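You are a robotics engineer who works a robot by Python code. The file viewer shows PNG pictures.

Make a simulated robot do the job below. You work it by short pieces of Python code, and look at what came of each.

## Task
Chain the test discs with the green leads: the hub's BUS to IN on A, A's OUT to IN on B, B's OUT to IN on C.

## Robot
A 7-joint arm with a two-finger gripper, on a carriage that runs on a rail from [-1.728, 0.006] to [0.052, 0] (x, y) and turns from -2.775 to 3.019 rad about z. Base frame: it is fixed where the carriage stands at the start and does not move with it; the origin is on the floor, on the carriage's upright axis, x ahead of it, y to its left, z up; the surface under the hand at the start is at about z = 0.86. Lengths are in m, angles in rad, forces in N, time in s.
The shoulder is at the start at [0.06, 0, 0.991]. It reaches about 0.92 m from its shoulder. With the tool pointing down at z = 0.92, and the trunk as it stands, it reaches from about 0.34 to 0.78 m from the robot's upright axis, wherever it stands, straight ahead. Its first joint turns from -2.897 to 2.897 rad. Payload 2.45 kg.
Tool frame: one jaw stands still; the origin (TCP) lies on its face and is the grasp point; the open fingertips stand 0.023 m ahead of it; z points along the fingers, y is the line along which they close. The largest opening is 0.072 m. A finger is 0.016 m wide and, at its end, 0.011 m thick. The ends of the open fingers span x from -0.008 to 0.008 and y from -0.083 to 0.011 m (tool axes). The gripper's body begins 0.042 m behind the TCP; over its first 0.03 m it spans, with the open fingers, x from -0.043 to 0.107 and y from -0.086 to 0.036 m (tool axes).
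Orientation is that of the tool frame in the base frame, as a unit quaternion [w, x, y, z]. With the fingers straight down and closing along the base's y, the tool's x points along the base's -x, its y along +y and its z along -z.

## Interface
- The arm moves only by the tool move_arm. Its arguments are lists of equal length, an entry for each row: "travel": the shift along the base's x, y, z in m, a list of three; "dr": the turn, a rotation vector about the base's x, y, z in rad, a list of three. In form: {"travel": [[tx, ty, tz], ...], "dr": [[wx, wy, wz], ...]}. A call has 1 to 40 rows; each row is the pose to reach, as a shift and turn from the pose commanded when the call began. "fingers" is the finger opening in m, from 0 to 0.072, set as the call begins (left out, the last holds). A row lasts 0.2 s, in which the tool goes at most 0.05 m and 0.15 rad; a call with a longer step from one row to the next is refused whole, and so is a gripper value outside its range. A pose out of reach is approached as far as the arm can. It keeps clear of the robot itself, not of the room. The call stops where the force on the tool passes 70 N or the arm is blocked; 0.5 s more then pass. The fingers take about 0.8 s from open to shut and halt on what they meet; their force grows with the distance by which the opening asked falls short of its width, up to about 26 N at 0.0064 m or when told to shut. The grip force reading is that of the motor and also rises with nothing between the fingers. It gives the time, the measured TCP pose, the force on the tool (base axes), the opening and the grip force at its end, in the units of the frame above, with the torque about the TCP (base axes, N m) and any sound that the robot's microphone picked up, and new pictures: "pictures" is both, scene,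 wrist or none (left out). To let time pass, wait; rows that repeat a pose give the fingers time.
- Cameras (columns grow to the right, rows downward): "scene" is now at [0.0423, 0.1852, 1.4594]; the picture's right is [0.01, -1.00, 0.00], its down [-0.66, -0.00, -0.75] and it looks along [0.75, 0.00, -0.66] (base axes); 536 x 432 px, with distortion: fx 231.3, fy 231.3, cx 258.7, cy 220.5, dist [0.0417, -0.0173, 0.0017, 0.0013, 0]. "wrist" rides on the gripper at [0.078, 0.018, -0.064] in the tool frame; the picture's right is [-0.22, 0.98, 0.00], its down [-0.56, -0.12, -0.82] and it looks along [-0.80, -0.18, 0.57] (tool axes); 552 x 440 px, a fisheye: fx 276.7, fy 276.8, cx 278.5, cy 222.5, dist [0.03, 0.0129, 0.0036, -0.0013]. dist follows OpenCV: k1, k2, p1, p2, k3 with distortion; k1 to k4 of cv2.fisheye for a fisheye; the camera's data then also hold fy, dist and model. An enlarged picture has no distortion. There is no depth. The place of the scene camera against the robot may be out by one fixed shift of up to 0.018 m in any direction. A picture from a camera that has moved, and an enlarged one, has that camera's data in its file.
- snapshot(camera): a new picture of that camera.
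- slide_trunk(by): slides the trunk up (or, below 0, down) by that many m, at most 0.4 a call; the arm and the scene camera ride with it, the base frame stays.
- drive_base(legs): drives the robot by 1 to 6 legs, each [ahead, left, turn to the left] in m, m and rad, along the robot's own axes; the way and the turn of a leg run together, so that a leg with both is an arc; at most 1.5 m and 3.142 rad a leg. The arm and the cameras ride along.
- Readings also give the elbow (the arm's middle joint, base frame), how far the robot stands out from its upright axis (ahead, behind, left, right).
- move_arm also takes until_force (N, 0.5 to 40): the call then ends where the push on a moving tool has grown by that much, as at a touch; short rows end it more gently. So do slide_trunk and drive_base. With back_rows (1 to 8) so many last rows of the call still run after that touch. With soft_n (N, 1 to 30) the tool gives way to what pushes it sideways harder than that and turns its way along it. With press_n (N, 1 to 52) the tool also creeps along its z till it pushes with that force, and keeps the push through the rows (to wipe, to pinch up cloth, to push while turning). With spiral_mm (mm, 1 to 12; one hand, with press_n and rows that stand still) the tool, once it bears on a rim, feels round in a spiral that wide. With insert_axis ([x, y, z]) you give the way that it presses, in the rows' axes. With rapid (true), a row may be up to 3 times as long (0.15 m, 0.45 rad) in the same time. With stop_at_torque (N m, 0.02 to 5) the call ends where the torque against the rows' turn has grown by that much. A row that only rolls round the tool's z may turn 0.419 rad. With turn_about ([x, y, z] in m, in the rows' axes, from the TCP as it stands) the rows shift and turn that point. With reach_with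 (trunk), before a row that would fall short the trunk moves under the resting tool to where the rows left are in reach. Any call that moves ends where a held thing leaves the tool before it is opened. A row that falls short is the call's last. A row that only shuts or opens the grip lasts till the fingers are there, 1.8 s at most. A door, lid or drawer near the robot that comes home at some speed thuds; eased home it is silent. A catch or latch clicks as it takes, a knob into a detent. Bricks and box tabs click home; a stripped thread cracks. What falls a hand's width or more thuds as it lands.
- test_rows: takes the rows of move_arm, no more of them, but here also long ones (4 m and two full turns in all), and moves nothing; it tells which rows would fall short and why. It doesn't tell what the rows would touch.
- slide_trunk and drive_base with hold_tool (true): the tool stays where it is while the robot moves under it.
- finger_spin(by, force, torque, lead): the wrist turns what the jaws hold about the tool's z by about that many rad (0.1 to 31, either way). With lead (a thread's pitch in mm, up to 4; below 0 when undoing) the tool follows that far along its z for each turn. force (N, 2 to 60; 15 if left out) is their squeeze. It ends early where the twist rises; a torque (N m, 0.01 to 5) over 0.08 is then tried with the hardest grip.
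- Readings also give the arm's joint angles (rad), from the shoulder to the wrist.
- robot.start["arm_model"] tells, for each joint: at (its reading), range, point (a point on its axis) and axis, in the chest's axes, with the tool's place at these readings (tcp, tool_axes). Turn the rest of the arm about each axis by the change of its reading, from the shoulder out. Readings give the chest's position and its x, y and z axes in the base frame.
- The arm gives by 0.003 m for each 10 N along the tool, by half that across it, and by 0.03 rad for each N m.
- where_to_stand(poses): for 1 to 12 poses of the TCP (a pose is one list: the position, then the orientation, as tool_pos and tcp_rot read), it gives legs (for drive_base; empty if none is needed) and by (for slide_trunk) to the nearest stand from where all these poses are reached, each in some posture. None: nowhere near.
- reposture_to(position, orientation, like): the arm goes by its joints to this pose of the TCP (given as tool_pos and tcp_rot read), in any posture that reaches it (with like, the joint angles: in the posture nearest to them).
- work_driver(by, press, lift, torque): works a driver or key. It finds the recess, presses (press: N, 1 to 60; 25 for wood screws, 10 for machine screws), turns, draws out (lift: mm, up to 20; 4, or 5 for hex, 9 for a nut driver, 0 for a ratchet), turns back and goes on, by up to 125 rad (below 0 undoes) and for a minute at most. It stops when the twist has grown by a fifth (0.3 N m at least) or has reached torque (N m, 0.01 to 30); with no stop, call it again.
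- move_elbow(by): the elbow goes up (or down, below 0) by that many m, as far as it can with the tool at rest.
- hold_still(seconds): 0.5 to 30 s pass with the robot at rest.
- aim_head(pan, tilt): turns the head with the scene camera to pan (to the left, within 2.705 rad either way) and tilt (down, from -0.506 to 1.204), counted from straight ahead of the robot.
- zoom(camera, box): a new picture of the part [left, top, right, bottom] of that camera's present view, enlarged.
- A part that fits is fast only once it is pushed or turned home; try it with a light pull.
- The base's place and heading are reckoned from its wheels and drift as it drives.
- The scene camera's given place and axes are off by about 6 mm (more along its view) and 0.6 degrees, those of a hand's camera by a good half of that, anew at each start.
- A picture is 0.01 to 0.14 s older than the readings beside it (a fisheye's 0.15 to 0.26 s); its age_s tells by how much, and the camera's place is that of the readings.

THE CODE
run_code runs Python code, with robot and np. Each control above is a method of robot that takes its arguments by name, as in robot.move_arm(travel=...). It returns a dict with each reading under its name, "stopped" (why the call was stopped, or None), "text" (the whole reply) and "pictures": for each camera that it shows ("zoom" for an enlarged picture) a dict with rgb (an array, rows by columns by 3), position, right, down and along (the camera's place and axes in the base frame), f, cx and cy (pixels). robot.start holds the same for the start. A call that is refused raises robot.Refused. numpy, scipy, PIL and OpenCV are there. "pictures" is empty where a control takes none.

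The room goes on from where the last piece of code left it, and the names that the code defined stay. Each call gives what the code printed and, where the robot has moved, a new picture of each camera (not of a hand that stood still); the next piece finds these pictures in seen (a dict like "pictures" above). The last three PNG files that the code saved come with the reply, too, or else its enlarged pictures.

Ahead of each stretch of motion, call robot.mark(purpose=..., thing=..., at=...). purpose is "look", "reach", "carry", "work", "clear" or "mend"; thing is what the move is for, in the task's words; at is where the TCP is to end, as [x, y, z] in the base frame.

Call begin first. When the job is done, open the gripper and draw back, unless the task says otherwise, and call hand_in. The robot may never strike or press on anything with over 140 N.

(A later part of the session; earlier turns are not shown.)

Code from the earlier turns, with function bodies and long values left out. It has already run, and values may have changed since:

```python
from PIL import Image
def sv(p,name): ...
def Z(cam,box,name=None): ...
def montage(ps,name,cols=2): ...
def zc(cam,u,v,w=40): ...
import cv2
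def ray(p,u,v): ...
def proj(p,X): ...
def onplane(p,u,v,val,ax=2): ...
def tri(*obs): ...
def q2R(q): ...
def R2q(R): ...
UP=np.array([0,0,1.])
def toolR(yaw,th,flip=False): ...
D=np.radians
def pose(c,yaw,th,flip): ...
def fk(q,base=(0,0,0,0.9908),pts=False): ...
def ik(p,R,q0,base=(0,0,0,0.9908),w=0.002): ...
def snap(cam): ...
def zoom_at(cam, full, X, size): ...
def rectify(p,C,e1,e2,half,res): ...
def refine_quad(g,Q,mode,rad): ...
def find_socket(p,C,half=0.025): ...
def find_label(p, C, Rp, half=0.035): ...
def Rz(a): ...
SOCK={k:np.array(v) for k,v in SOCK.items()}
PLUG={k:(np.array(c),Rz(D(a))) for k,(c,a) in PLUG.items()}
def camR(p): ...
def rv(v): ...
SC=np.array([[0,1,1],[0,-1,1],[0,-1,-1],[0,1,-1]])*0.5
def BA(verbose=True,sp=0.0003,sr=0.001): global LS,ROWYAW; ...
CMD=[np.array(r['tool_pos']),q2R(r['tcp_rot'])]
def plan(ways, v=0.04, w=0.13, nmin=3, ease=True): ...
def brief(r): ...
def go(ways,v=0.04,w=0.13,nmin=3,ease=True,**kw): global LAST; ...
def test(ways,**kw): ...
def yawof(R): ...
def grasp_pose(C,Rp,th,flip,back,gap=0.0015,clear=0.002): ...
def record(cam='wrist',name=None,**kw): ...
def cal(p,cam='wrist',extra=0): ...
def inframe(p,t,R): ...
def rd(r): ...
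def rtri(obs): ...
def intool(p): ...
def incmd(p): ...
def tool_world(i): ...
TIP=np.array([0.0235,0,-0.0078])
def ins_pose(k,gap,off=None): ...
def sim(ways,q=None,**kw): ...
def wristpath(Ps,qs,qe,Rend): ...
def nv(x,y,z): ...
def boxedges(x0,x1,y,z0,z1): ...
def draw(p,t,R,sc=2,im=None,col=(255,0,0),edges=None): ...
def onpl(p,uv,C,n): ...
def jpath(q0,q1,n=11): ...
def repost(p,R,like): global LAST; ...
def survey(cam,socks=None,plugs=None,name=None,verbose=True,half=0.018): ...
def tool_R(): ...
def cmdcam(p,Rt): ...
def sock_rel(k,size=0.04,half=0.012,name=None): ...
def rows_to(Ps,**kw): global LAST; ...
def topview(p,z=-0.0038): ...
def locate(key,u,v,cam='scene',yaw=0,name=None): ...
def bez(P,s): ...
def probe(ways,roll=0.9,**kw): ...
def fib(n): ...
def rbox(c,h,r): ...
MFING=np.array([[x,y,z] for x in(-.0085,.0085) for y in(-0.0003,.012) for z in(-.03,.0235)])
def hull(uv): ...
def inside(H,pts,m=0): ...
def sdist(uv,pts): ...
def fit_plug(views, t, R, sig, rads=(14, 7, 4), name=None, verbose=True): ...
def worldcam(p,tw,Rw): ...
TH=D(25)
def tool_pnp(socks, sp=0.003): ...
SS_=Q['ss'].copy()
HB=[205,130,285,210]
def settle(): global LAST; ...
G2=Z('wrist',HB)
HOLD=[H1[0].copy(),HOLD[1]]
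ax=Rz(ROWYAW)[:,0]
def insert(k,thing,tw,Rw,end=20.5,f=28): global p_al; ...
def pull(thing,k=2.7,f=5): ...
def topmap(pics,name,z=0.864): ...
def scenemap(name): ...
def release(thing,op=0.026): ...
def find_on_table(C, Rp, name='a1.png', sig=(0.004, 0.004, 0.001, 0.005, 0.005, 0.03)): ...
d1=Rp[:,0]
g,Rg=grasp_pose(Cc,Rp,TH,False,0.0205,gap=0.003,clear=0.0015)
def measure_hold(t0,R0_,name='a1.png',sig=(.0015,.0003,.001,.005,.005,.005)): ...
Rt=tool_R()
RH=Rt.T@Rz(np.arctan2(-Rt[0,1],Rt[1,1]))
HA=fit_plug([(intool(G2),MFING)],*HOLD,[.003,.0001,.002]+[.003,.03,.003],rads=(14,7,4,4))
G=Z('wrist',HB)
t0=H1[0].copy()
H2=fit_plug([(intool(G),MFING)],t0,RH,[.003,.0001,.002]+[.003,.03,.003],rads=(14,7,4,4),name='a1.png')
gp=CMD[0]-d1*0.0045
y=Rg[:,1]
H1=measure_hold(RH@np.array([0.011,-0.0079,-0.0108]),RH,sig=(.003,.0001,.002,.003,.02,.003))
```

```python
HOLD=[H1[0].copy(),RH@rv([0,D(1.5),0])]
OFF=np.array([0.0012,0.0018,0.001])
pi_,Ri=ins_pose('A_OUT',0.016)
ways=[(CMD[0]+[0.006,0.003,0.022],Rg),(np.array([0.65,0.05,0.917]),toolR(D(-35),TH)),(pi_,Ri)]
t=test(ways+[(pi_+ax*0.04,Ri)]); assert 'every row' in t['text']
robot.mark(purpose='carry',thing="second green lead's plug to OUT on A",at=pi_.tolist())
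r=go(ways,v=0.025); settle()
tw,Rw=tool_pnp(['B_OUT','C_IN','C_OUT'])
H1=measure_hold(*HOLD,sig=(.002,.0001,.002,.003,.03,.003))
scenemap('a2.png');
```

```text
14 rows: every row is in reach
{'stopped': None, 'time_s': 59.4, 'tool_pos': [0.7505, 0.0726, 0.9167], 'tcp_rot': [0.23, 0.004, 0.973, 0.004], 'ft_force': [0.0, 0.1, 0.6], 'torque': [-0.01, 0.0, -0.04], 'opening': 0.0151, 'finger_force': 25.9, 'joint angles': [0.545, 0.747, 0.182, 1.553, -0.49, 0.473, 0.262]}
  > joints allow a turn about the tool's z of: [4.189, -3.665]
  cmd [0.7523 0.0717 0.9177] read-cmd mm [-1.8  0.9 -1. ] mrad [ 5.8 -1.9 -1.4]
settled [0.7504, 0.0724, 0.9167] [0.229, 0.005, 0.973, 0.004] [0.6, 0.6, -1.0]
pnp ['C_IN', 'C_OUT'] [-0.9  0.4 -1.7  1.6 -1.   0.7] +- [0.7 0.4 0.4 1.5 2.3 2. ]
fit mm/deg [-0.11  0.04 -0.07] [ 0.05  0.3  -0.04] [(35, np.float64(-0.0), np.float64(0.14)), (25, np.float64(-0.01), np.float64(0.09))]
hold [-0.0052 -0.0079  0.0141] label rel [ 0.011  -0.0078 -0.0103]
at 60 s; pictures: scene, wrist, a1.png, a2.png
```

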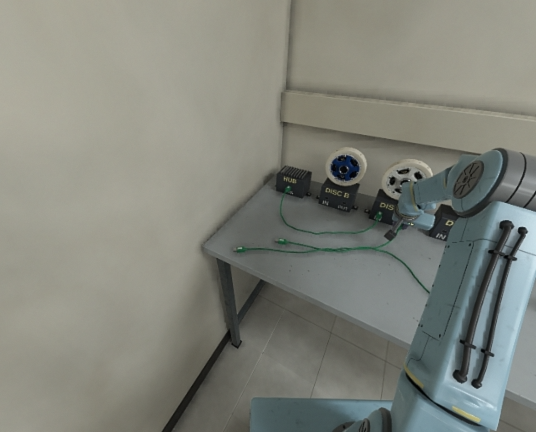

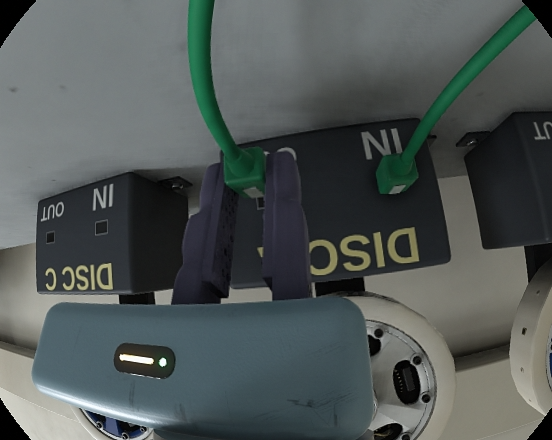

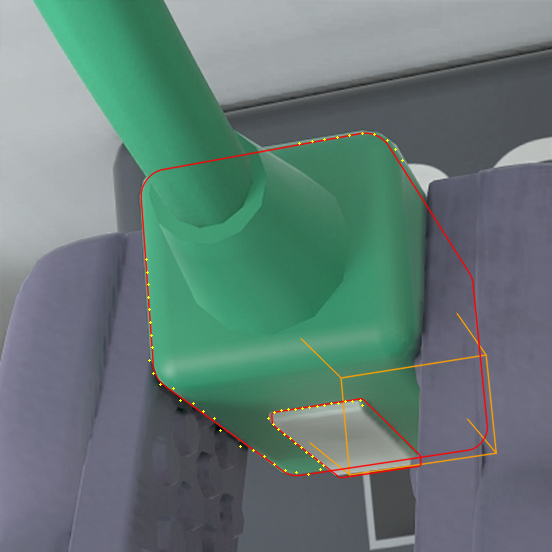

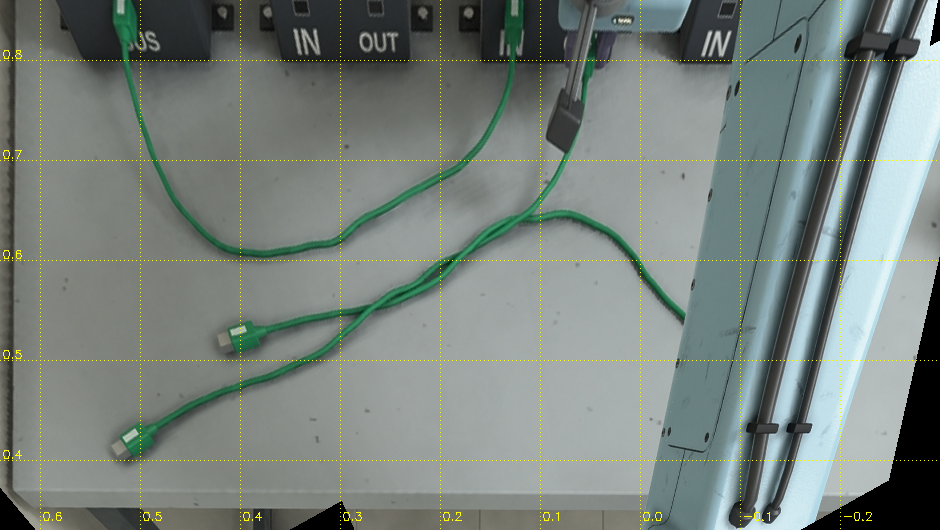

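```python
HOLD=[H1[0].copy(),H1[1].copy()]
def corner_check(k,tw,Rw,name='a1.png'):
    p=worldcam(Z('wrist',[230,170,290,230]),tw,Rw); res=5e-5
    Cn=SOCK[k]+((SC*[0,*SS_])@Rz(ROWYAW).T)[1]
    im,back=rectify(p,Cn,np.array([0,-1.,0]),np.array([0,0,-1.]),0.008,res); n=160
    g=cv2.GaussianBlur(im.astype(np.float32).mean(2),(0,0),3)
    u=n-40+g[n+15:n+45,n-40:n+41].mean(0).argmax(); v=n-40+g[n-40:n+41,u-35:u-12].mean(1).argmax()
    cv2.drawMarker(im,(n,n),(255,0,0),cv2.MARKER_CROSS,30,1); cv2.drawMarker(im,(int(u),int(v)),(255,255,0),cv2.MARKER_TILTED_CROSS,12,1)
    Image.fromarray(cv2.resize((255*(im/255.)**0.7).astype(np.uint8),None,fx=2,fy=2)).save(name)
    e=back(np.array([u,v]))-Cn; print('socket corner seen - predicted mm',(e*1e3).round(2)); return e
e=corner_check('A_OUT',tw,Rw)
print((SOCK['A_OUT']-(tw+Rw@(HOLD[0]+HOLD[1]@TIP)))*1e3,(Rw@HOLD[1])[:,0])
```

```text
socket corner seen - predicted mm [0.   0.05 0.  ]
[15.8185 -2.397   0.8659] [ 1.     -0.0068 -0.0043]
at 60 s; pictures: a1.png
```

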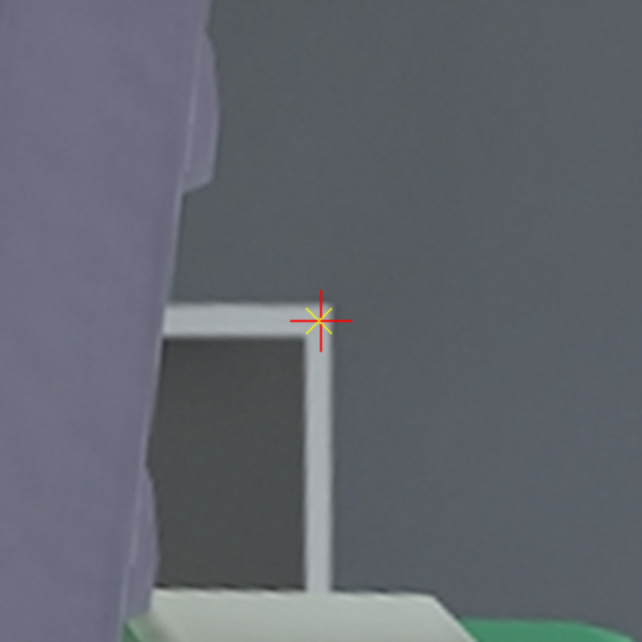

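```python
TIP=np.array([0.0223,0,-0.0074])
r=insert('A_OUT',"second green lead's plug into OUT on A",tw,Rw,end=21.7)
if 'snap' in r['text'] and not r['stopped']:
    r=pull("light pull on the plug in OUT on A",k=2.5)
    tw,Rw=tool_pnp(['C_IN','C_OUT']); print('tip depth',(tw+Rw@(HOLD[0]+HOLD[1]@TIP)-SOCK['A_OUT'])*1e3)
G3=Z('wrist',HB)
montage([draw(intool(G3),*HOLD,sc=1),zoom_at('scene',cal(snap('scene'),'scene'),SOCK['A_OUT'],0.15)],'a1.png')
scenemap('a2.png');
```

```text
socket - tip mm [17.02 -2.4   0.46] axis [ 1.     -0.0068 -0.0043]
{'stopped': None, 'time_s': 63.1, 'tool_pos': [0.7837, 0.0694, 0.9178], 'tcp_rot': [0.223, 0.005, 0.975, 0.002], 'ft_force': [-22.3, 2.7, 1.7], 'torque': [0.01, 0.29, -0.12], 'opening': 0.0151, 'finger_force': 26.0, 'joint angles': [0.567, 0.826, 0.223, 1.395, -0.539, 0.593, 0.211]}
  > joints allow a turn about the tool's z of: [4.014, -3.491]
  > heard: snap
depth by reading [14.4  0.1 -0.4]
{'stopped': None, 'time_s': 64.0, 'tool_pos': [0.7804, 0.0692, 0.9168], 'tcp_rot': [0.235, 0.001, 0.972, 0.002], 'ft_force': [9.1, 1.5, 0.5], 'torque': [0.0, -0.23, 0.12], 'opening': 0.0151, 'finger_force': 25.5, 'joint angles': [0.565, 0.808, 0.216, 1.431, -0.536, 0.538, 0.234]}
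  > joints allow a turn about the tool's z of: [4.014, -3.491]
pnp ['C_IN', 'C_OUT'] [ 1.9  0.  -1.7  0.4 -0.8  1.6] +- [0.5 0.4 0.3 1.4 1.9 1.6]
tip depth [13.7125 -0.3532  0.2235]
at 64 s; pictures: scene, wrist, a1.png, a2.png
```

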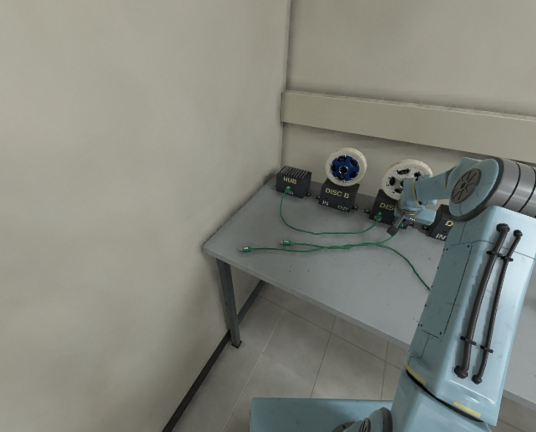

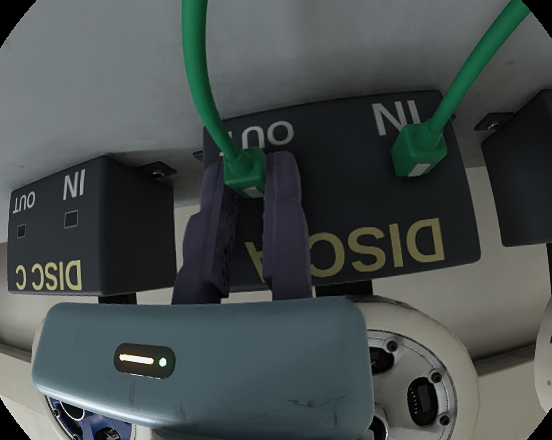

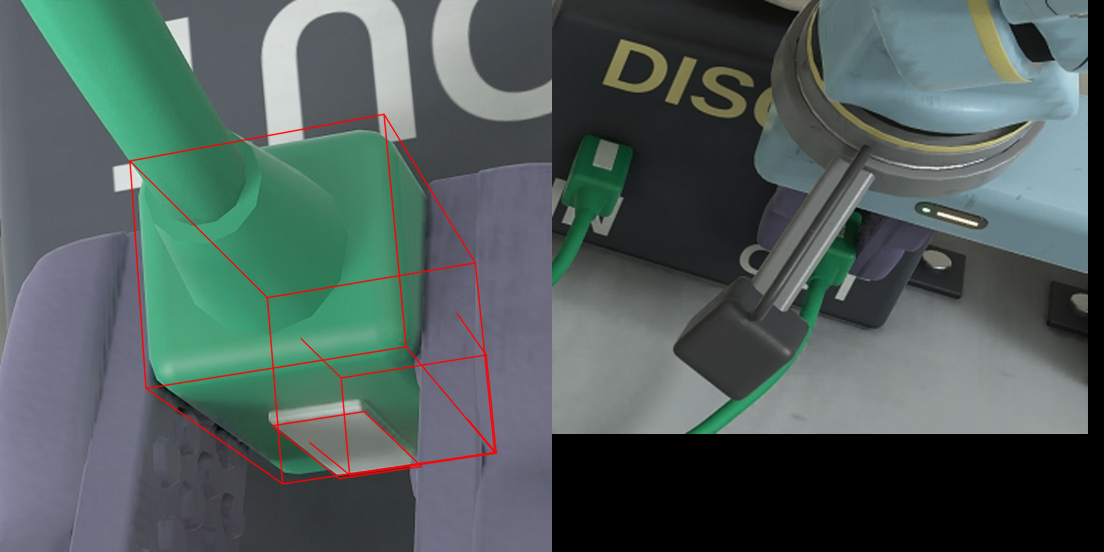

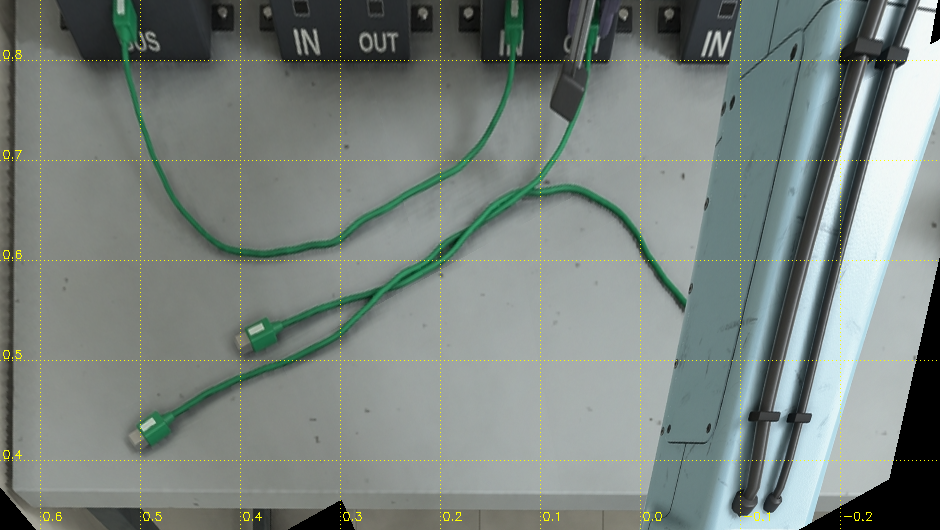

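```python
im5=locate('P5b',246,249,yaw=125); im3=locate('P3b',286,243,yaw=110)
montage([im5,im3],'a1.png')
montage([Z('scene',[305,228,355,268]),Z('scene',[345,222,395,262])],'a2.png')
OFF=np.array([0.001,0.0,0.0015])
C,Rp=PLUG['P5b']; d1=Rp[:,0]
g,Rg=grasp_pose(C+OFF,Rp,TH,False,0.021,gap=0.003); pre=g+UP*0.035-d1*0.008
up1=CMD[0]+np.array([-0.022,0.003,0.045])
ways=[(up1,CMD[1]),((up1+pre)/2+[0,0,0.04],toolR(yawof(Rp)/2,D(18))),(pre,Rg)]
t=test(ways); sim(ways);
```

```text
P5b [0.4287 0.4873 0.8735] yaw 126.4 size [0.0152 0.0065 0.015  0.0064] 0.63
P3b [0.5224 0.3808 0.8735] yaw 117.0 size [0.0149 0.0064 0.0152 0.0067] 0.4
20 rows: every row is in reach
[0.77  0.07  0.944] [ 0.57  0.76  0.23  1.45 -0.53  0.6   0.21] step 0.06 0.0 [0.41 0.02 1.26]
[0.753 0.074 0.965] [ 0.59  0.7   0.26  1.5  -0.53  0.61  0.17] step 0.06 0.0 [0.39 0.01 1.28]
[0.735 0.083 0.969] [ 0.64  0.67  0.34  1.56 -0.53  0.61  0.05] step 0.12 0.0 [0.38 0.   1.29]
[0.717 0.099 0.973] [ 0.68  0.64  0.41  1.61 -0.53  0.62 -0.05] step 0.1 0.0 [ 0.37 -0.    1.3 ]
[0.699 0.121 0.976] [ 0.7   0.62  0.48  1.65 -0.53  0.63 -0.15] step 0.09 0.0 [ 0.36 -0.01  1.3 ]
[0.68  0.146 0.978] [ 0.71  0.61  0.54  1.68 -0.53  0.65 -0.23] step 0.08 0.0 [ 0.36 -0.    1.31]
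[0.662 0.173 0.98 ] [ 0.7   0.6   0.6   1.71 -0.54  0.67 -0.31] step 0.08 0.0 [ 0.36 -0.    1.31]
[0.643 0.201 0.981] [ 0.69  0.6   0.65  1.73 -0.55  0.7  -0.38] step 0.07 0.0 [0.36 0.   1.31]
[0.625 0.229 0.982] [ 0.68  0.61  0.7   1.74 -0.56  0.74 -0.45] step 0.07 0.0 [0.36 0.01 1.31]
[0.606 0.255 0.982] [ 0.66  0.61  0.74  1.75 -0.57  0.77 -0.53] step 0.07 0.0 [0.36 0.02 1.31]
[0.588 0.278 0.982] [ 0.64  0.62  0.79  1.75 -0.58  0.8  -0.61] step 0.08 0.0 [0.36 0.02 1.31]
[0.569 0.3   0.98 ] [ 0.64  0.64  0.84  1.77 -0.58  0.8  -0.68] step 0.07 0.0 [0.37 0.02 1.3 ]
[0.551 0.322 0.977] [ 0.62  0.66  0.89  1.78 -0.59  0.8  -0.74] step 0.07 0.0 [0.37 0.03 1.3 ]
[0.533 0.344 0.971] [ 0.6   0.69  0.93  1.79 -0.61  0.81 -0.81] step 0.07 0.0 [0.38 0.03 1.29]
[0.514 0.366 0.964] [ 0.57  0.72  0.96  1.79 -0.63  0.82 -0.87] step 0.06 0.0 [0.39 0.04 1.28]
[0.496 0.389 0.956] [ 0.53  0.76  0.99  1.78 -0.65  0.82 -0.94] step 0.06 0.0 [0.4  0.05 1.27]
[0.477 0.411 0.947] [ 0.49  0.81  1.01  1.77 -0.67  0.84 -1.01] step 0.07 0.0 [0.41 0.07 1.26]
[0.459 0.433 0.937] [ 0.44  0.85  1.03  1.75 -0.7   0.86 -1.08] step 0.07 0.0 [0.42 0.08 1.24]
[0.44  0.455 0.926] [ 0.38  0.9   1.04  1.73 -0.73  0.88 -1.15] step 0.08 0.0 [0.43 0.1  1.23]
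[0.432 0.466 0.921] [ 0.36  0.92  1.05  1.71 -0.74  0.89 -1.19] step 0.04 0.0 [0.43 0.11 1.22]
at 64 s; pictures: scene, wrist, a1.png, a2.png
```

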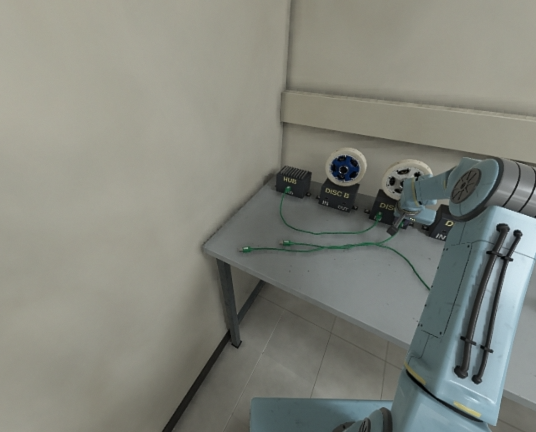

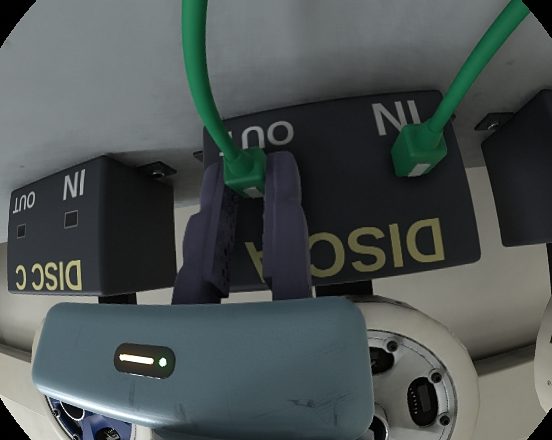

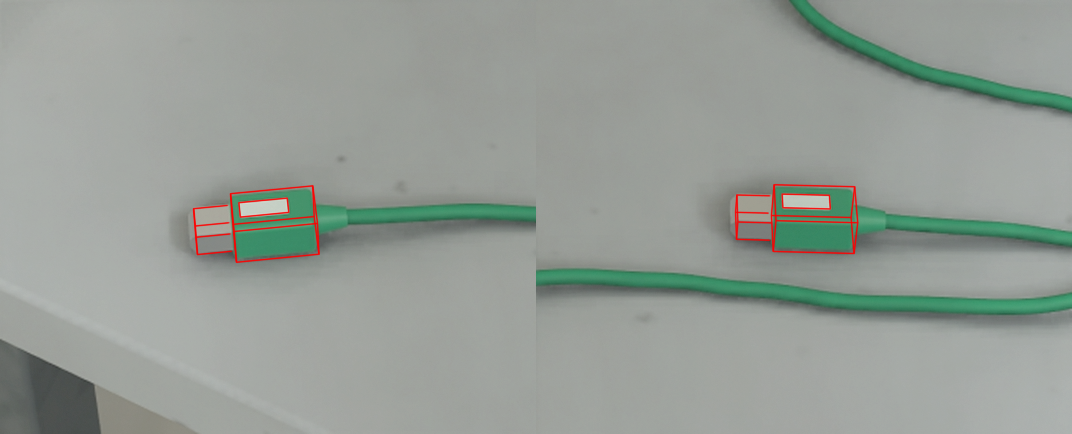

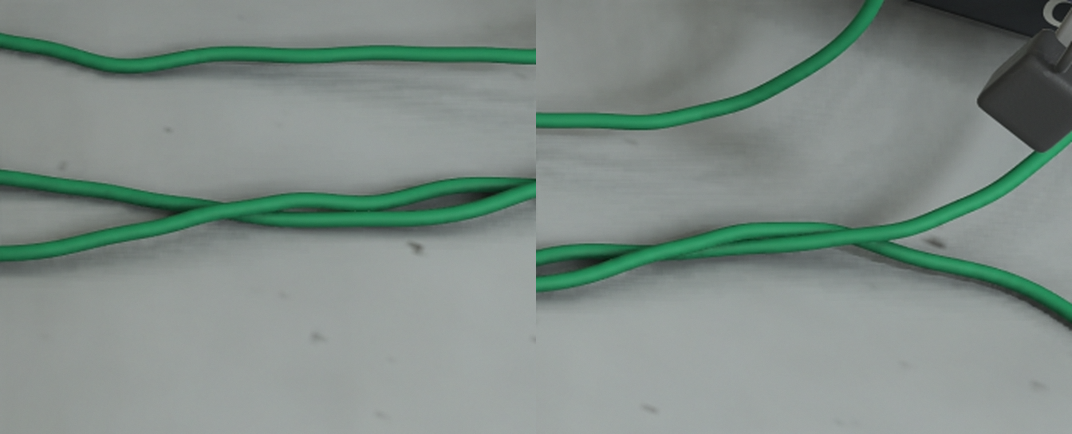

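```python
r=release('plug in OUT on A')
t=test(ways); assert 'every row' in t['text']
robot.mark(purpose='reach',thing="other plug of the second green lead",at=g.tolist())
r=go(ways,fingers=0.03); settle()
Cc,Rc_=find_on_table(C+OFF,Rp,sig=(.003,.003,.001,.005,.005,.02))
```

```text
{'stopped': None, 'time_s': 65.1, 'tool_pos': [0.778, 0.0701, 0.9172], 'tcp_rot': [0.229, 0.003, 0.973, 0.002], 'ft_force': [-0.1, 1.0, 0.5], 'torque': [0.01, 0.0, -0.01], 'opening': 0.0262, 'finger_force': 0.0, 'joint angles': [0.562, 0.808, 0.216, 1.429, -0.536, 0.559, 0.23]}
  > joints allow a turn about the tool's z of: [4.014, -3.491]
20 rows: every row is in reach
{'stopped': None, 'time_s': 69.4, 'tool_pos': [0.4312, 0.4645, 0.9206], 'tcp_rot': [-0.094, 0.872, -0.441, -0.193], 'ft_force': [-0.4, 0.3, 0.8], 'torque': [0.0, -0.02, 0.01], 'opening': 0.03, 'finger_force': 0.1, 'joint angles': [0.358, 0.925, 1.051, 1.717, -0.747, 0.901, -1.176]}
  > joints allow a turn about the tool's z of: [6.283, -2.094]
  cmd [0.4321 0.4655 0.9212] read-cmd mm [-0.9 -1.  -0.6] mrad [-6.8  2.8  1.2]
settled [0.4313, 0.4646, 0.9202] [-0.093, 0.871, -0.442, -0.193] [0.2, 0.2, 0.4]
fit mm/deg [ 0.69 -2.7   0.49] [ 0.18 -0.21  0.07] [(68, np.float64(0.0), np.float64(0.07)), (41, np.float64(0.01), np.float64(0.05))]
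[0.4315 0.4895 0.8755] 126.43
at 70 s; pictures: scene, wrist, a1.png
```

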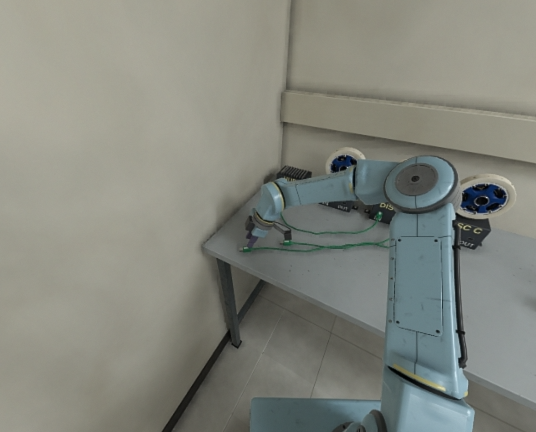

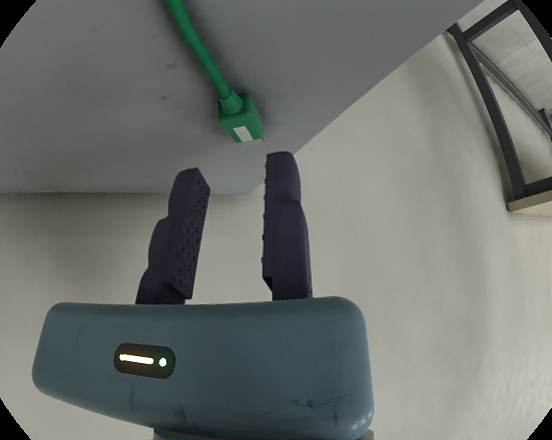

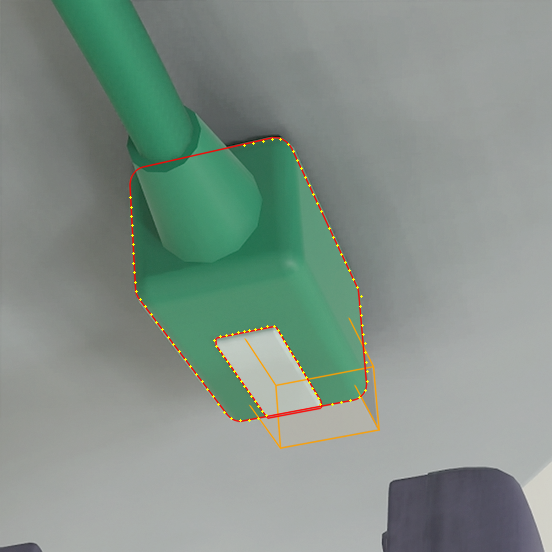

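```python
def grab(Cc,Rc_,thing,back=0.0225):
    global g,Rg,RH
    Rp=Rz(yawof(Rc_)); d1=Rp[:,0]
    g,Rg=grasp_pose(Cc,Rp,TH,False,back,gap=0.002,clear=0.002)
    robot.mark(purpose='reach',thing=thing,at=g.tolist())
    r=go([(g+UP*0.018-d1*0.003,Rg),(g,Rg)],v=0.012,until_force=6)
    if r['stopped']: return None
    settle()
    Rt=tool_R(); H0=[Rt.T@(Cc-CMD[0]),Rt.T@Rp]
    H1=fit_plug([(intool(Z('wrist',[200,120,290,210])),MFING)],*H0,[.0015]*3+[.005,.01,.01],rads=(25,14,7,4),name='a2.png'); rel=Rp.T@Rt@H1[0]; print('label rel',rel)
    if not(0.0100<rel[0]<0.016 and -0.0135<rel[1]<-0.0075 and rel[2]>-0.0135): return None
    gp=CMD[0]+Rg[:,1]*min(rel[1]+0.0088,0)
    rows_to([gp,gp,gp,gp],fingers=0.0)
    Rt=tool_R(); RH=Rt.T@Rz(np.arctan2(-Rt[0,1],Rt[1,1]))
    return measure_hold(RH@np.array([rel[0],-0.0079,rel[2]]),RH,sig=(.002,.0001,.002,.003,.02,.003))
H1=grab(Cc,Rc_,"other plug of the second green lead")
```

```text
{'stopped': None, 'time_s': 71.8, 'tool_pos': [0.4298, 0.4722, 0.8849], 'tcp_rot': [-0.093, 0.871, -0.442, -0.193], 'ft_force': [-0.2, -0.6, -1.2], 'torque': [0.0, -0.03, -0.02], 'opening': 0.03, 'finger_force': 0.1, 'joint angles': [0.318, 0.976, 1.0, 1.719, -0.766, 0.829, -1.14]}
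  > joints allow a turn about the tool's z of: [6.283, -2.094]
  cmd [0.4309 0.4735 0.8867] read-cmd mm [-1.1 -1.3 -1.8] mrad [-8.8  4.2 -2.3]
settled [0.4297, 0.4722, 0.8848] [-0.093, 0.871, -0.442, -0.193] [0.2, -0.2, -0.2]
fit mm/deg [-0.25 -0.43  0.46] [ 0.14  0.06 -0.02] [(40, np.float64(-0.0), np.float64(0.05)), (23, np.float64(-0.02), np.float64(0.04))]
label rel [ 0.0122 -0.0104 -0.0108]
{'stopped': None, 'time_s': 73.2, 'tool_pos': [0.431, 0.4737, 0.8845], 'tcp_rot': [-0.096, 0.872, -0.439, -0.192], 'ft_force': [0.5, 0.2, 0.2], 'torque': [0.0, -0.04, -0.01], 'opening': 0.0145, 'finger_force': 25.7, 'joint angles': [0.316, 0.976, 1.0, 1.716, -0.77, 0.829, -1.147]}
  > mean force: [-0.34, -0.2, 0.28]
  > joints allow a turn about the tool's z of: [6.283, -2.094]
fit mm/deg [ 0.3   0.02 -0.1 ] [ 0.02 -0.16 -0.01] [(32, np.float64(0.0), np.float64(0.1)), (14, np.float64(-0.01), np.float64(0.08))]
hold [-0.0068 -0.0079  0.0151] label rel [ 0.0126 -0.0079 -0.0109]
at 73 s; pictures: scene, wrist, a2.png, a1.png
```

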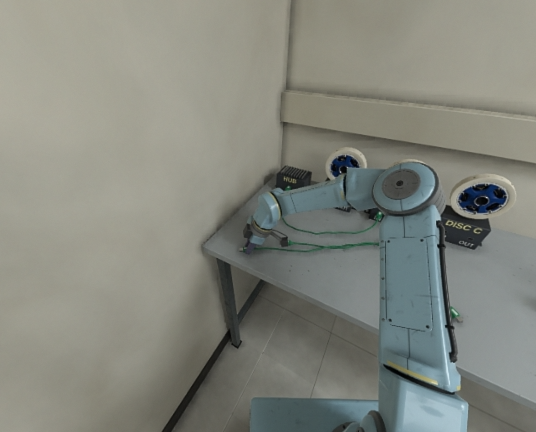

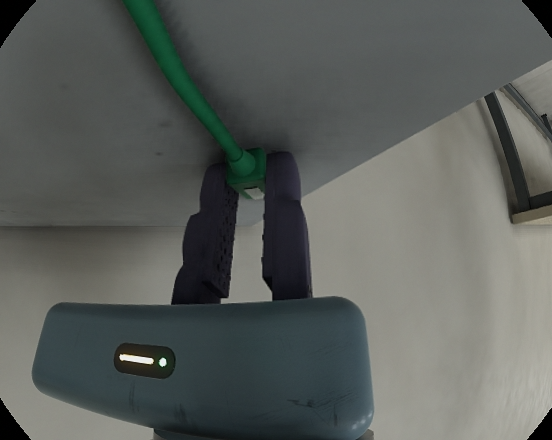

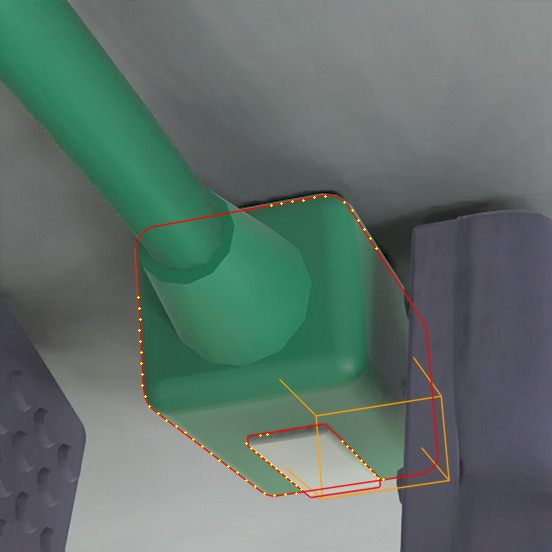

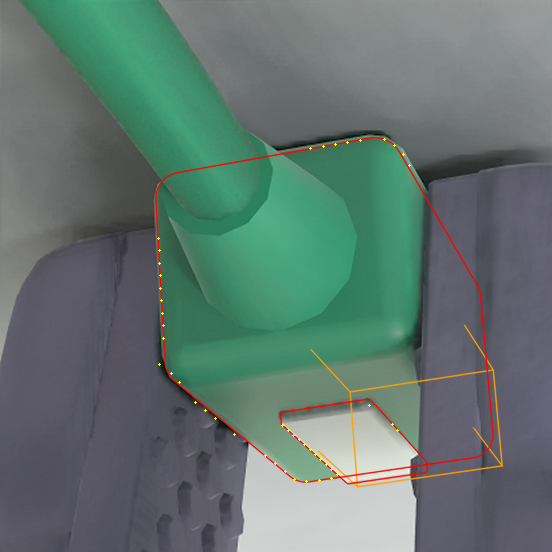

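```python
HOLD=[H1[0].copy(),RH.copy()]; HOLD[0][1]=-0.0077
OFF=np.array([0.001,0.001,0.002])
pi_,Ri=ins_pose('B_IN',0.017)
ways=[(CMD[0]+[0.006,-0.009,0.035],Rg),(np.array([0.48,0.44,0.985]),toolR(D(105),TH)),(np.array([0.59,0.42,1.01]),toolR(D(68),TH)),(np.array([0.70,0.375,0.975]),toolR(D(25),TH)),(pi_,Ri)]
t=test(ways+[(pi_+ax*0.04,Ri)]); assert 'every row' in t['text']
q=sim(ways)
robot.mark(purpose='carry',thing="second green lead's plug to IN on B",at=pi_.tolist())
r=go(ways); settle()
tw,Rw=tool_pnp(['B_OUT','C_IN'])
H1=measure_hold(*HOLD,sig=(.002,.0001,.002,.003,.02,.003))
scenemap('a2.png'); e=corner_check('B_IN',tw,Rw,'a3.png')
```

```text
20 rows: every row is in reach
[0.436 0.469 0.911] [ 0.35  0.95  1.03  1.7  -0.75  0.89 -1.18] step 0.06 0.0 [0.43 0.11 1.21]
[0.445 0.459 0.941] [ 0.39  0.89  1.05  1.71 -0.72  0.9  -1.14] step 0.06 0.0 [0.42 0.1  1.23]
[0.46  0.449 0.966] [ 0.42  0.83  1.05  1.7  -0.68  0.89 -1.05] step 0.08 0.0 [0.41 0.09 1.25]
[0.476 0.441 0.983] [ 0.44  0.78  1.03  1.69 -0.65  0.88 -0.97] step 0.09 0.0 [0.4  0.08 1.27]
[0.495 0.436 0.991] [ 0.44  0.75  1.    1.67 -0.63  0.86 -0.87] step 0.09 0.0 [0.39 0.08 1.27]
[0.516 0.432 0.999] [ 0.43  0.73  0.95  1.64 -0.62  0.85 -0.78] step 0.09 0.0 [0.39 0.08 1.28]
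[0.54  0.429 1.004] [ 0.42  0.72  0.9   1.6  -0.62  0.84 -0.69] step 0.09 0.0 [0.38 0.08 1.28]
[0.563 0.425 1.008] [ 0.39  0.72  0.84  1.55 -0.62  0.84 -0.59] step 0.1 0.0 [0.38 0.09 1.28]
[0.585 0.421 1.01 ] [ 0.36  0.71  0.77  1.51 -0.62  0.83 -0.49] step 0.1 0.0 [0.38 0.1  1.28]
[0.606 0.416 1.009] [ 0.33  0.71  0.71  1.47 -0.63  0.82 -0.38] step 0.11 0.0 [0.38 0.1  1.28]
[0.626 0.409 1.006] [ 0.3   0.72  0.64  1.44 -0.63  0.81 -0.27] step 0.11 0.0 [0.38 0.11 1.28]
[0.645 0.401 1.   ] [ 0.26  0.73  0.57  1.4  -0.65  0.8  -0.15] step 0.11 0.0 [0.38 0.12 1.27]
[0.664 0.393 0.993] [ 0.23  0.75  0.5   1.37 -0.66  0.8  -0.04] step 0.12 0.0 [0.39 0.13 1.27]
[0.682 0.384 0.984] [ 0.19  0.77  0.42  1.33 -0.67  0.8   0.08] step 0.11 0.0 [0.39 0.14 1.26]
[0.699 0.375 0.975] [ 0.16  0.79  0.36  1.28 -0.68  0.81  0.19] step 0.11 0.0 [0.39 0.15 1.25]
[0.716 0.366 0.964] [ 0.13  0.83  0.29  1.24 -0.69  0.83  0.3 ] step 0.11 0.0 [0.4  0.16 1.24]
[0.731 0.356 0.947] [ 0.1   0.87  0.22  1.2  -0.69  0.84  0.41] step 0.11 0.0 [0.41 0.17 1.23]
[0.746 0.346 0.928] [ 0.08  0.92  0.16  1.15 -0.7   0.86  0.52] step 0.11 0.0 [0.41 0.18 1.21]
[0.752 0.341 0.919] [ 0.07  0.94  0.14  1.12 -0.7   0.87  0.56] step 0.05 0.0 [0.42 0.18 1.2 ]
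{'stopped': None, 'time_s': 77.5, 'tool_pos': [0.7511, 0.3416, 0.9171], 'tcp_rot': [0.216, 0.004, 0.976, 0.001], 'ft_force': [0.4, 0.2, -0.4], 'torque': [-0.01, -0.01, -0.02], 'opening': 0.0145, 'finger_force': 26.3, 'joint angles': [0.058, 0.935, 0.11, 1.131, -0.665, 0.855, 0.555]}
  > joints allow a turn about the tool's z of: [3.491, -3.665]
  cmd [0.752  0.3412 0.919 ] read-cmd mm [-0.9  0.4 -1.9] mrad [ 2.9 -1.6 -2.7]
settled [0.7509, 0.3419, 0.9171] [0.216, 0.004, 0.976, 0.001] [-0.6, -0.9, -0.1]
pnp ['B_OUT'] [-1.   1.1 -2.5 -0.3  0.3  0.2] +- [0.7 0.5 0.4 2.4 2.9 2.9]
fit mm/deg [-0.65 -0.04  0.08] [0.04 0.62 0.04] [(35, np.float64(-0.02), np.float64(0.14)), (31, np.float64(0.0), np.float64(0.09))]
hold [-0.0063 -0.0077  0.0148] label rel [ 0.0119 -0.0077 -0.0108]
socket corner seen - predicted mm [0.   0.15 0.1 ]
at 78 s; pictures: scene, wrist, a1.png, a2.png, a3.png
```

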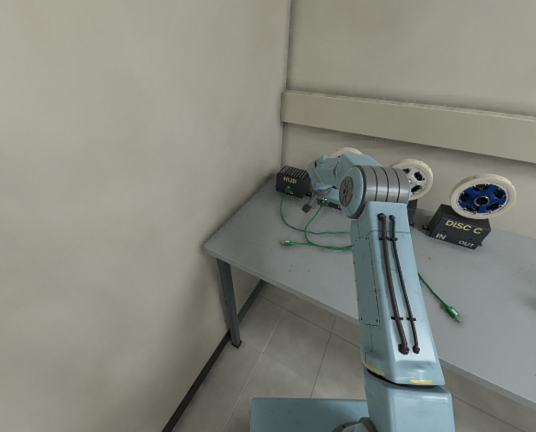

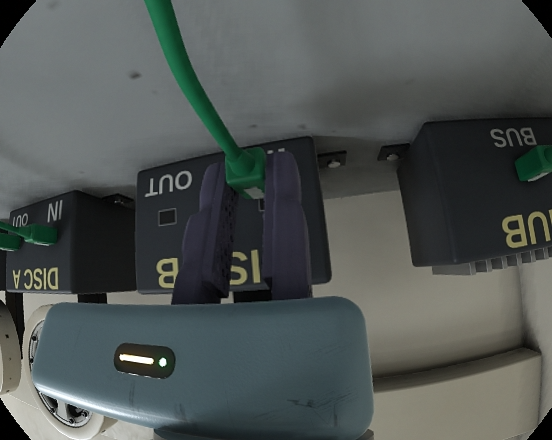

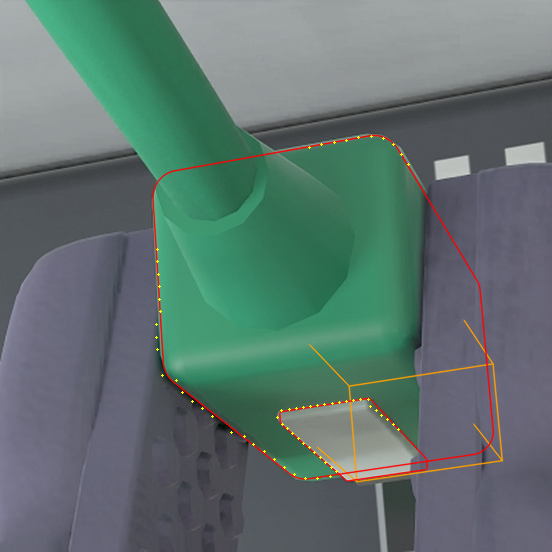

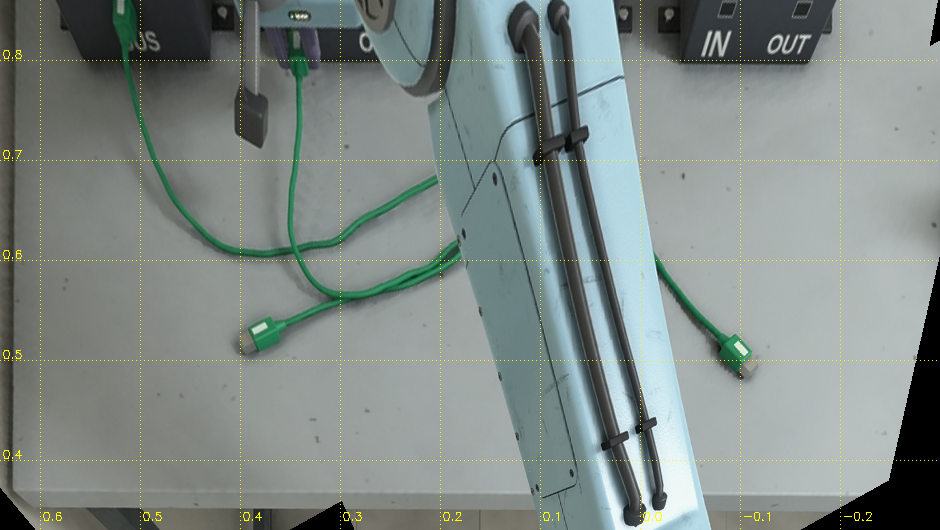

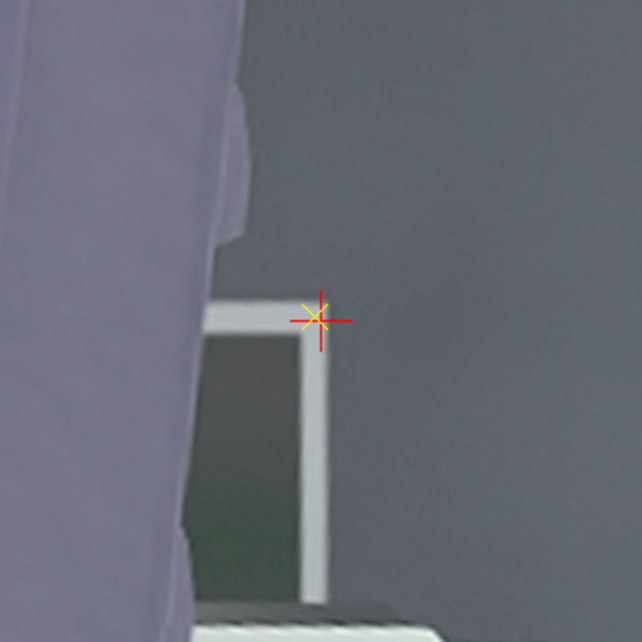

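```python
HOLD=[H1[0].copy(),H1[1].copy()]
r=insert('B_IN',"second green lead's plug into IN on B",tw-e,Rw,end=21.7)
if 'snap' in r['text'] and not r['stopped']:
    r=pull("light pull on the plug in IN on B",k=2.75)
    tw,Rw=tool_pnp(['B_OUT']); print('tip depth',(tw+Rw@(HOLD[0]+HOLD[1]@TIP)-SOCK['B_IN'])*1e3)
G3=Z('wrist',HB)
im3=locate('P3c',286,243,yaw=115)
montage([draw(intool(G3),*HOLD,sc=1),zoom_at('scene',cal(snap('scene'),'scene'),SOCK['B_IN'],0.15),im3],'a1.png',3)
scenemap('a2.png');
```

```text
socket - tip mm [17.69 -2.02  0.74] axis [ 0.9999 -0.0055 -0.01  ]
{'stopped': None, 'time_s': 81.5, 'tool_pos': [0.7819, 0.3402, 0.9179], 'tcp_rot': [0.205, 0.006, 0.979, 0.0], 'ft_force': [-24.4, -4.3, -0.1], 'torque': [-0.06, 0.36, -0.22], 'opening': 0.0145, 'finger_force': 25.4, 'joint angles': [0.08, 1.035, 0.127, 0.911, -0.66, 1.005, 0.419]}
  > joints allow a turn about the tool's z of: [3.316, -3.491]
  > heard: snap
depth by reading [12.2  1.  -1.8]
{'stopped': None, 'time_s': 82.2, 'tool_pos': [0.7814, 0.3398, 0.9174], 'tcp_rot': [0.215, 0.001, 0.977, 0.002], 'ft_force': [4.8, 2.9, -2.5], 'torque': [0.07, -0.06, 0.1], 'opening': 0.0145, 'finger_force': 25.7, 'joint angles': [0.08, 1.012, 0.124, 0.963, -0.658, 0.946, 0.45]}
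  > joints allow a turn about the tool's z of: [3.316, -3.665]
pnp ['B_OUT'] [ 0.8  0.9 -2.6  0.2  0.4  0.2] +- [0.6 0.4 0.3 2.4 2.8 2.8]
tip depth [12.811   0.0412 -0.0936]
P3c [0.5233 0.3773 0.8735] yaw 117.8 size [0.0152 0.0065 0.0151 0.0066] 0.22
at 82 s; pictures: scene, wrist, a1.png, a2.png
```

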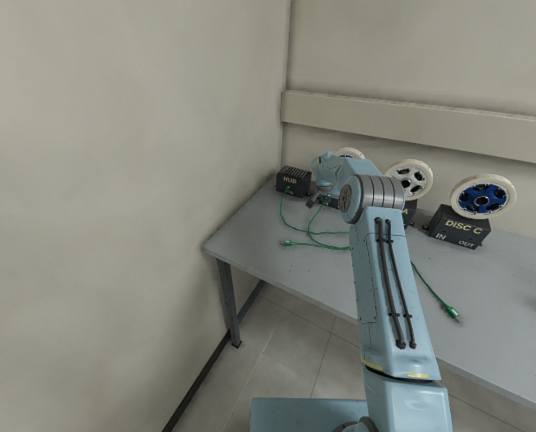

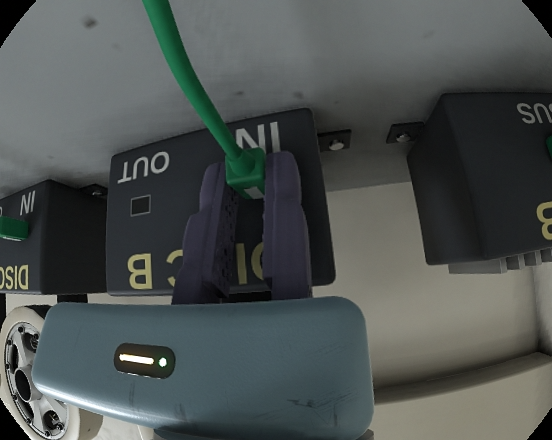

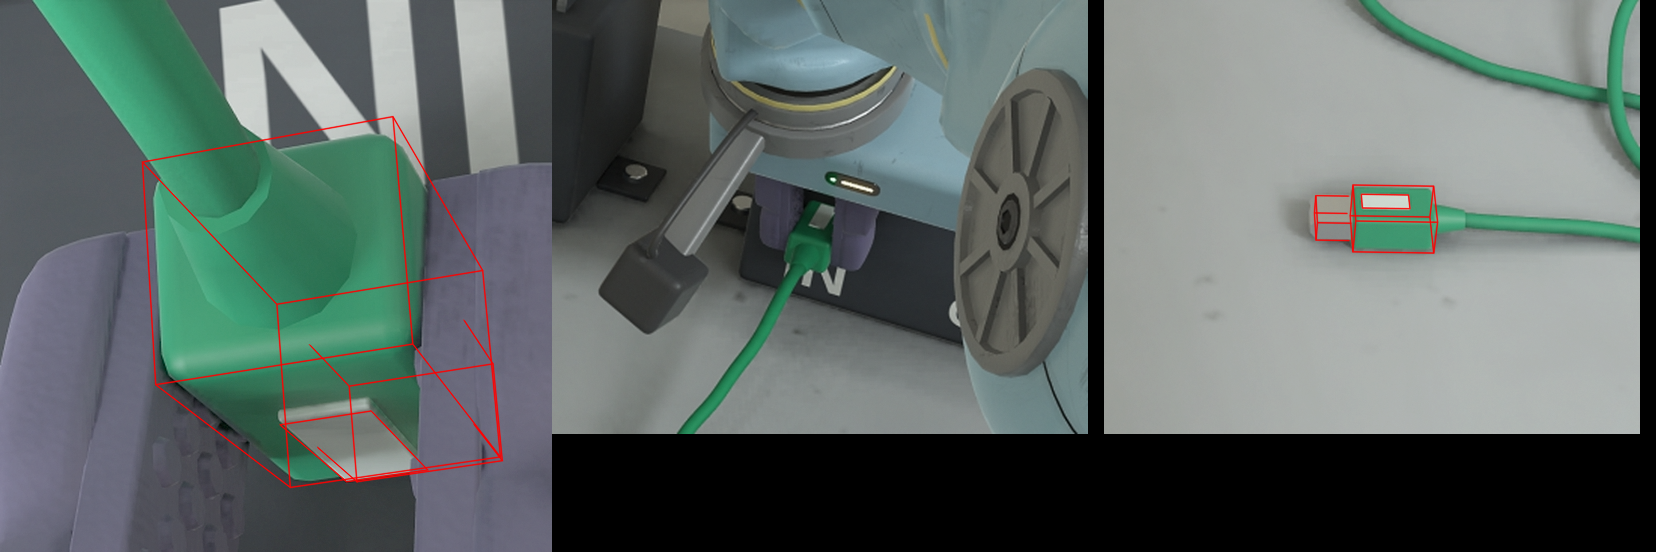

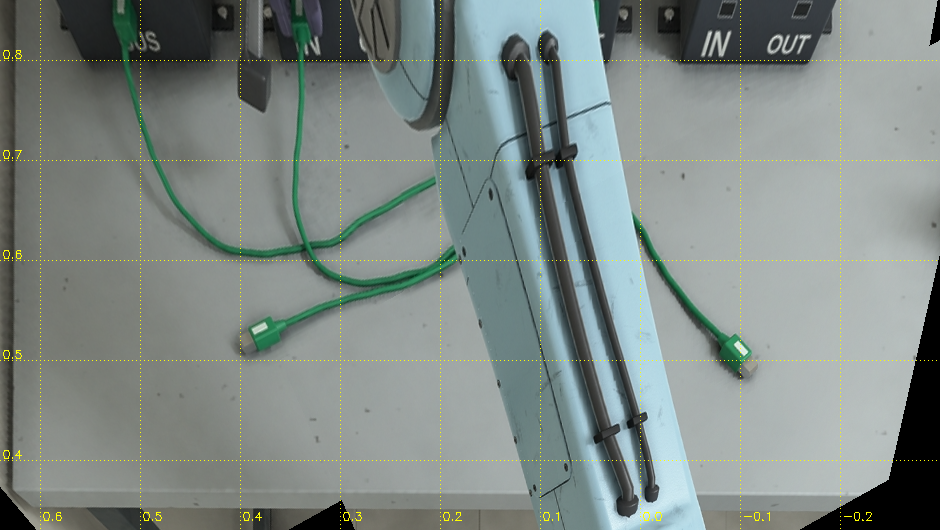

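```python
OFF=np.array([0.0025,0.0015,0.002])
C,Rp=PLUG['P3c']; d1=Rp[:,0]
g,Rg=grasp_pose(C+OFF,Rp,TH,False,0.0225,gap=0.002); pre=g+UP*0.035-d1*0.008
up1=CMD[0]+np.array([-0.022,0.003,0.045])
ways=[(up1,CMD[1]),((up1+pre)/2+[0,0,0.03],toolR(yawof(Rp)/2,D(20))),(pre,Rg)]
r=release('plug in IN on B')
t=test(ways); assert 'every row' in t['text']
robot.mark(purpose='reach',thing="left plug of the third green lead",at=g.tolist())
r=go(ways,fingers=0.03); settle()
Cc,Rc_=find_on_table(C+OFF,Rp,sig=(.003,.003,.001,.005,.005,.02))
```

```text
{'stopped': None, 'time_s': 83.2, 'tool_pos': [0.7806, 0.3413, 0.9181], 'tcp_rot': [0.216, 0.005, 0.976, 0.001], 'ft_force': [0.8, 0.2, 0.9], 'torque': [0.0, 0.01, -0.01], 'opening': 0.0259, 'finger_force': 0.0, 'joint angles': [0.075, 1.012, 0.119, 0.963, -0.66, 0.949, 0.461]}
  > joints allow a turn about the tool's z of: [3.316, -3.665]
19 rows: every row is in reach
{'stopped': None, 'time_s': 87.5, 'tool_pos': [0.5264, 0.3557, 0.9218], 'tcp_rot': [-0.11, 0.836, -0.505, -0.185], 'ft_force': [-0.5, 0.0, -0.3], 'torque': [0.01, 0.02, -0.01], 'opening': 0.0299, 'finger_force': 0.1, 'joint angles': [0.628, 0.913, 1.042, 1.724, -0.707, 0.942, -1.339]}
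  > joints allow a turn about the tool's z of: [6.283, -1.92]
  cmd [0.5265 0.356  0.9217] read-cmd mm [-0.1 -0.3  0.1] mrad [-3.6  1.4 -0. ]
settled [0.5262, 0.3557, 0.9218] [-0.11, 0.836, -0.505, -0.185] [0.0, -0.4, 0.4]
fit mm/deg [ 0.32  0.43 -0.49] [ 0.29 -0.15 -0.27] [(69, np.float64(-0.01), np.float64(0.13)), (40, np.float64(0.03), np.float64(0.06))]
[0.5253 0.3789 0.875 ] 117.5
at 88 s; pictures: scene, wrist, a1.png
```

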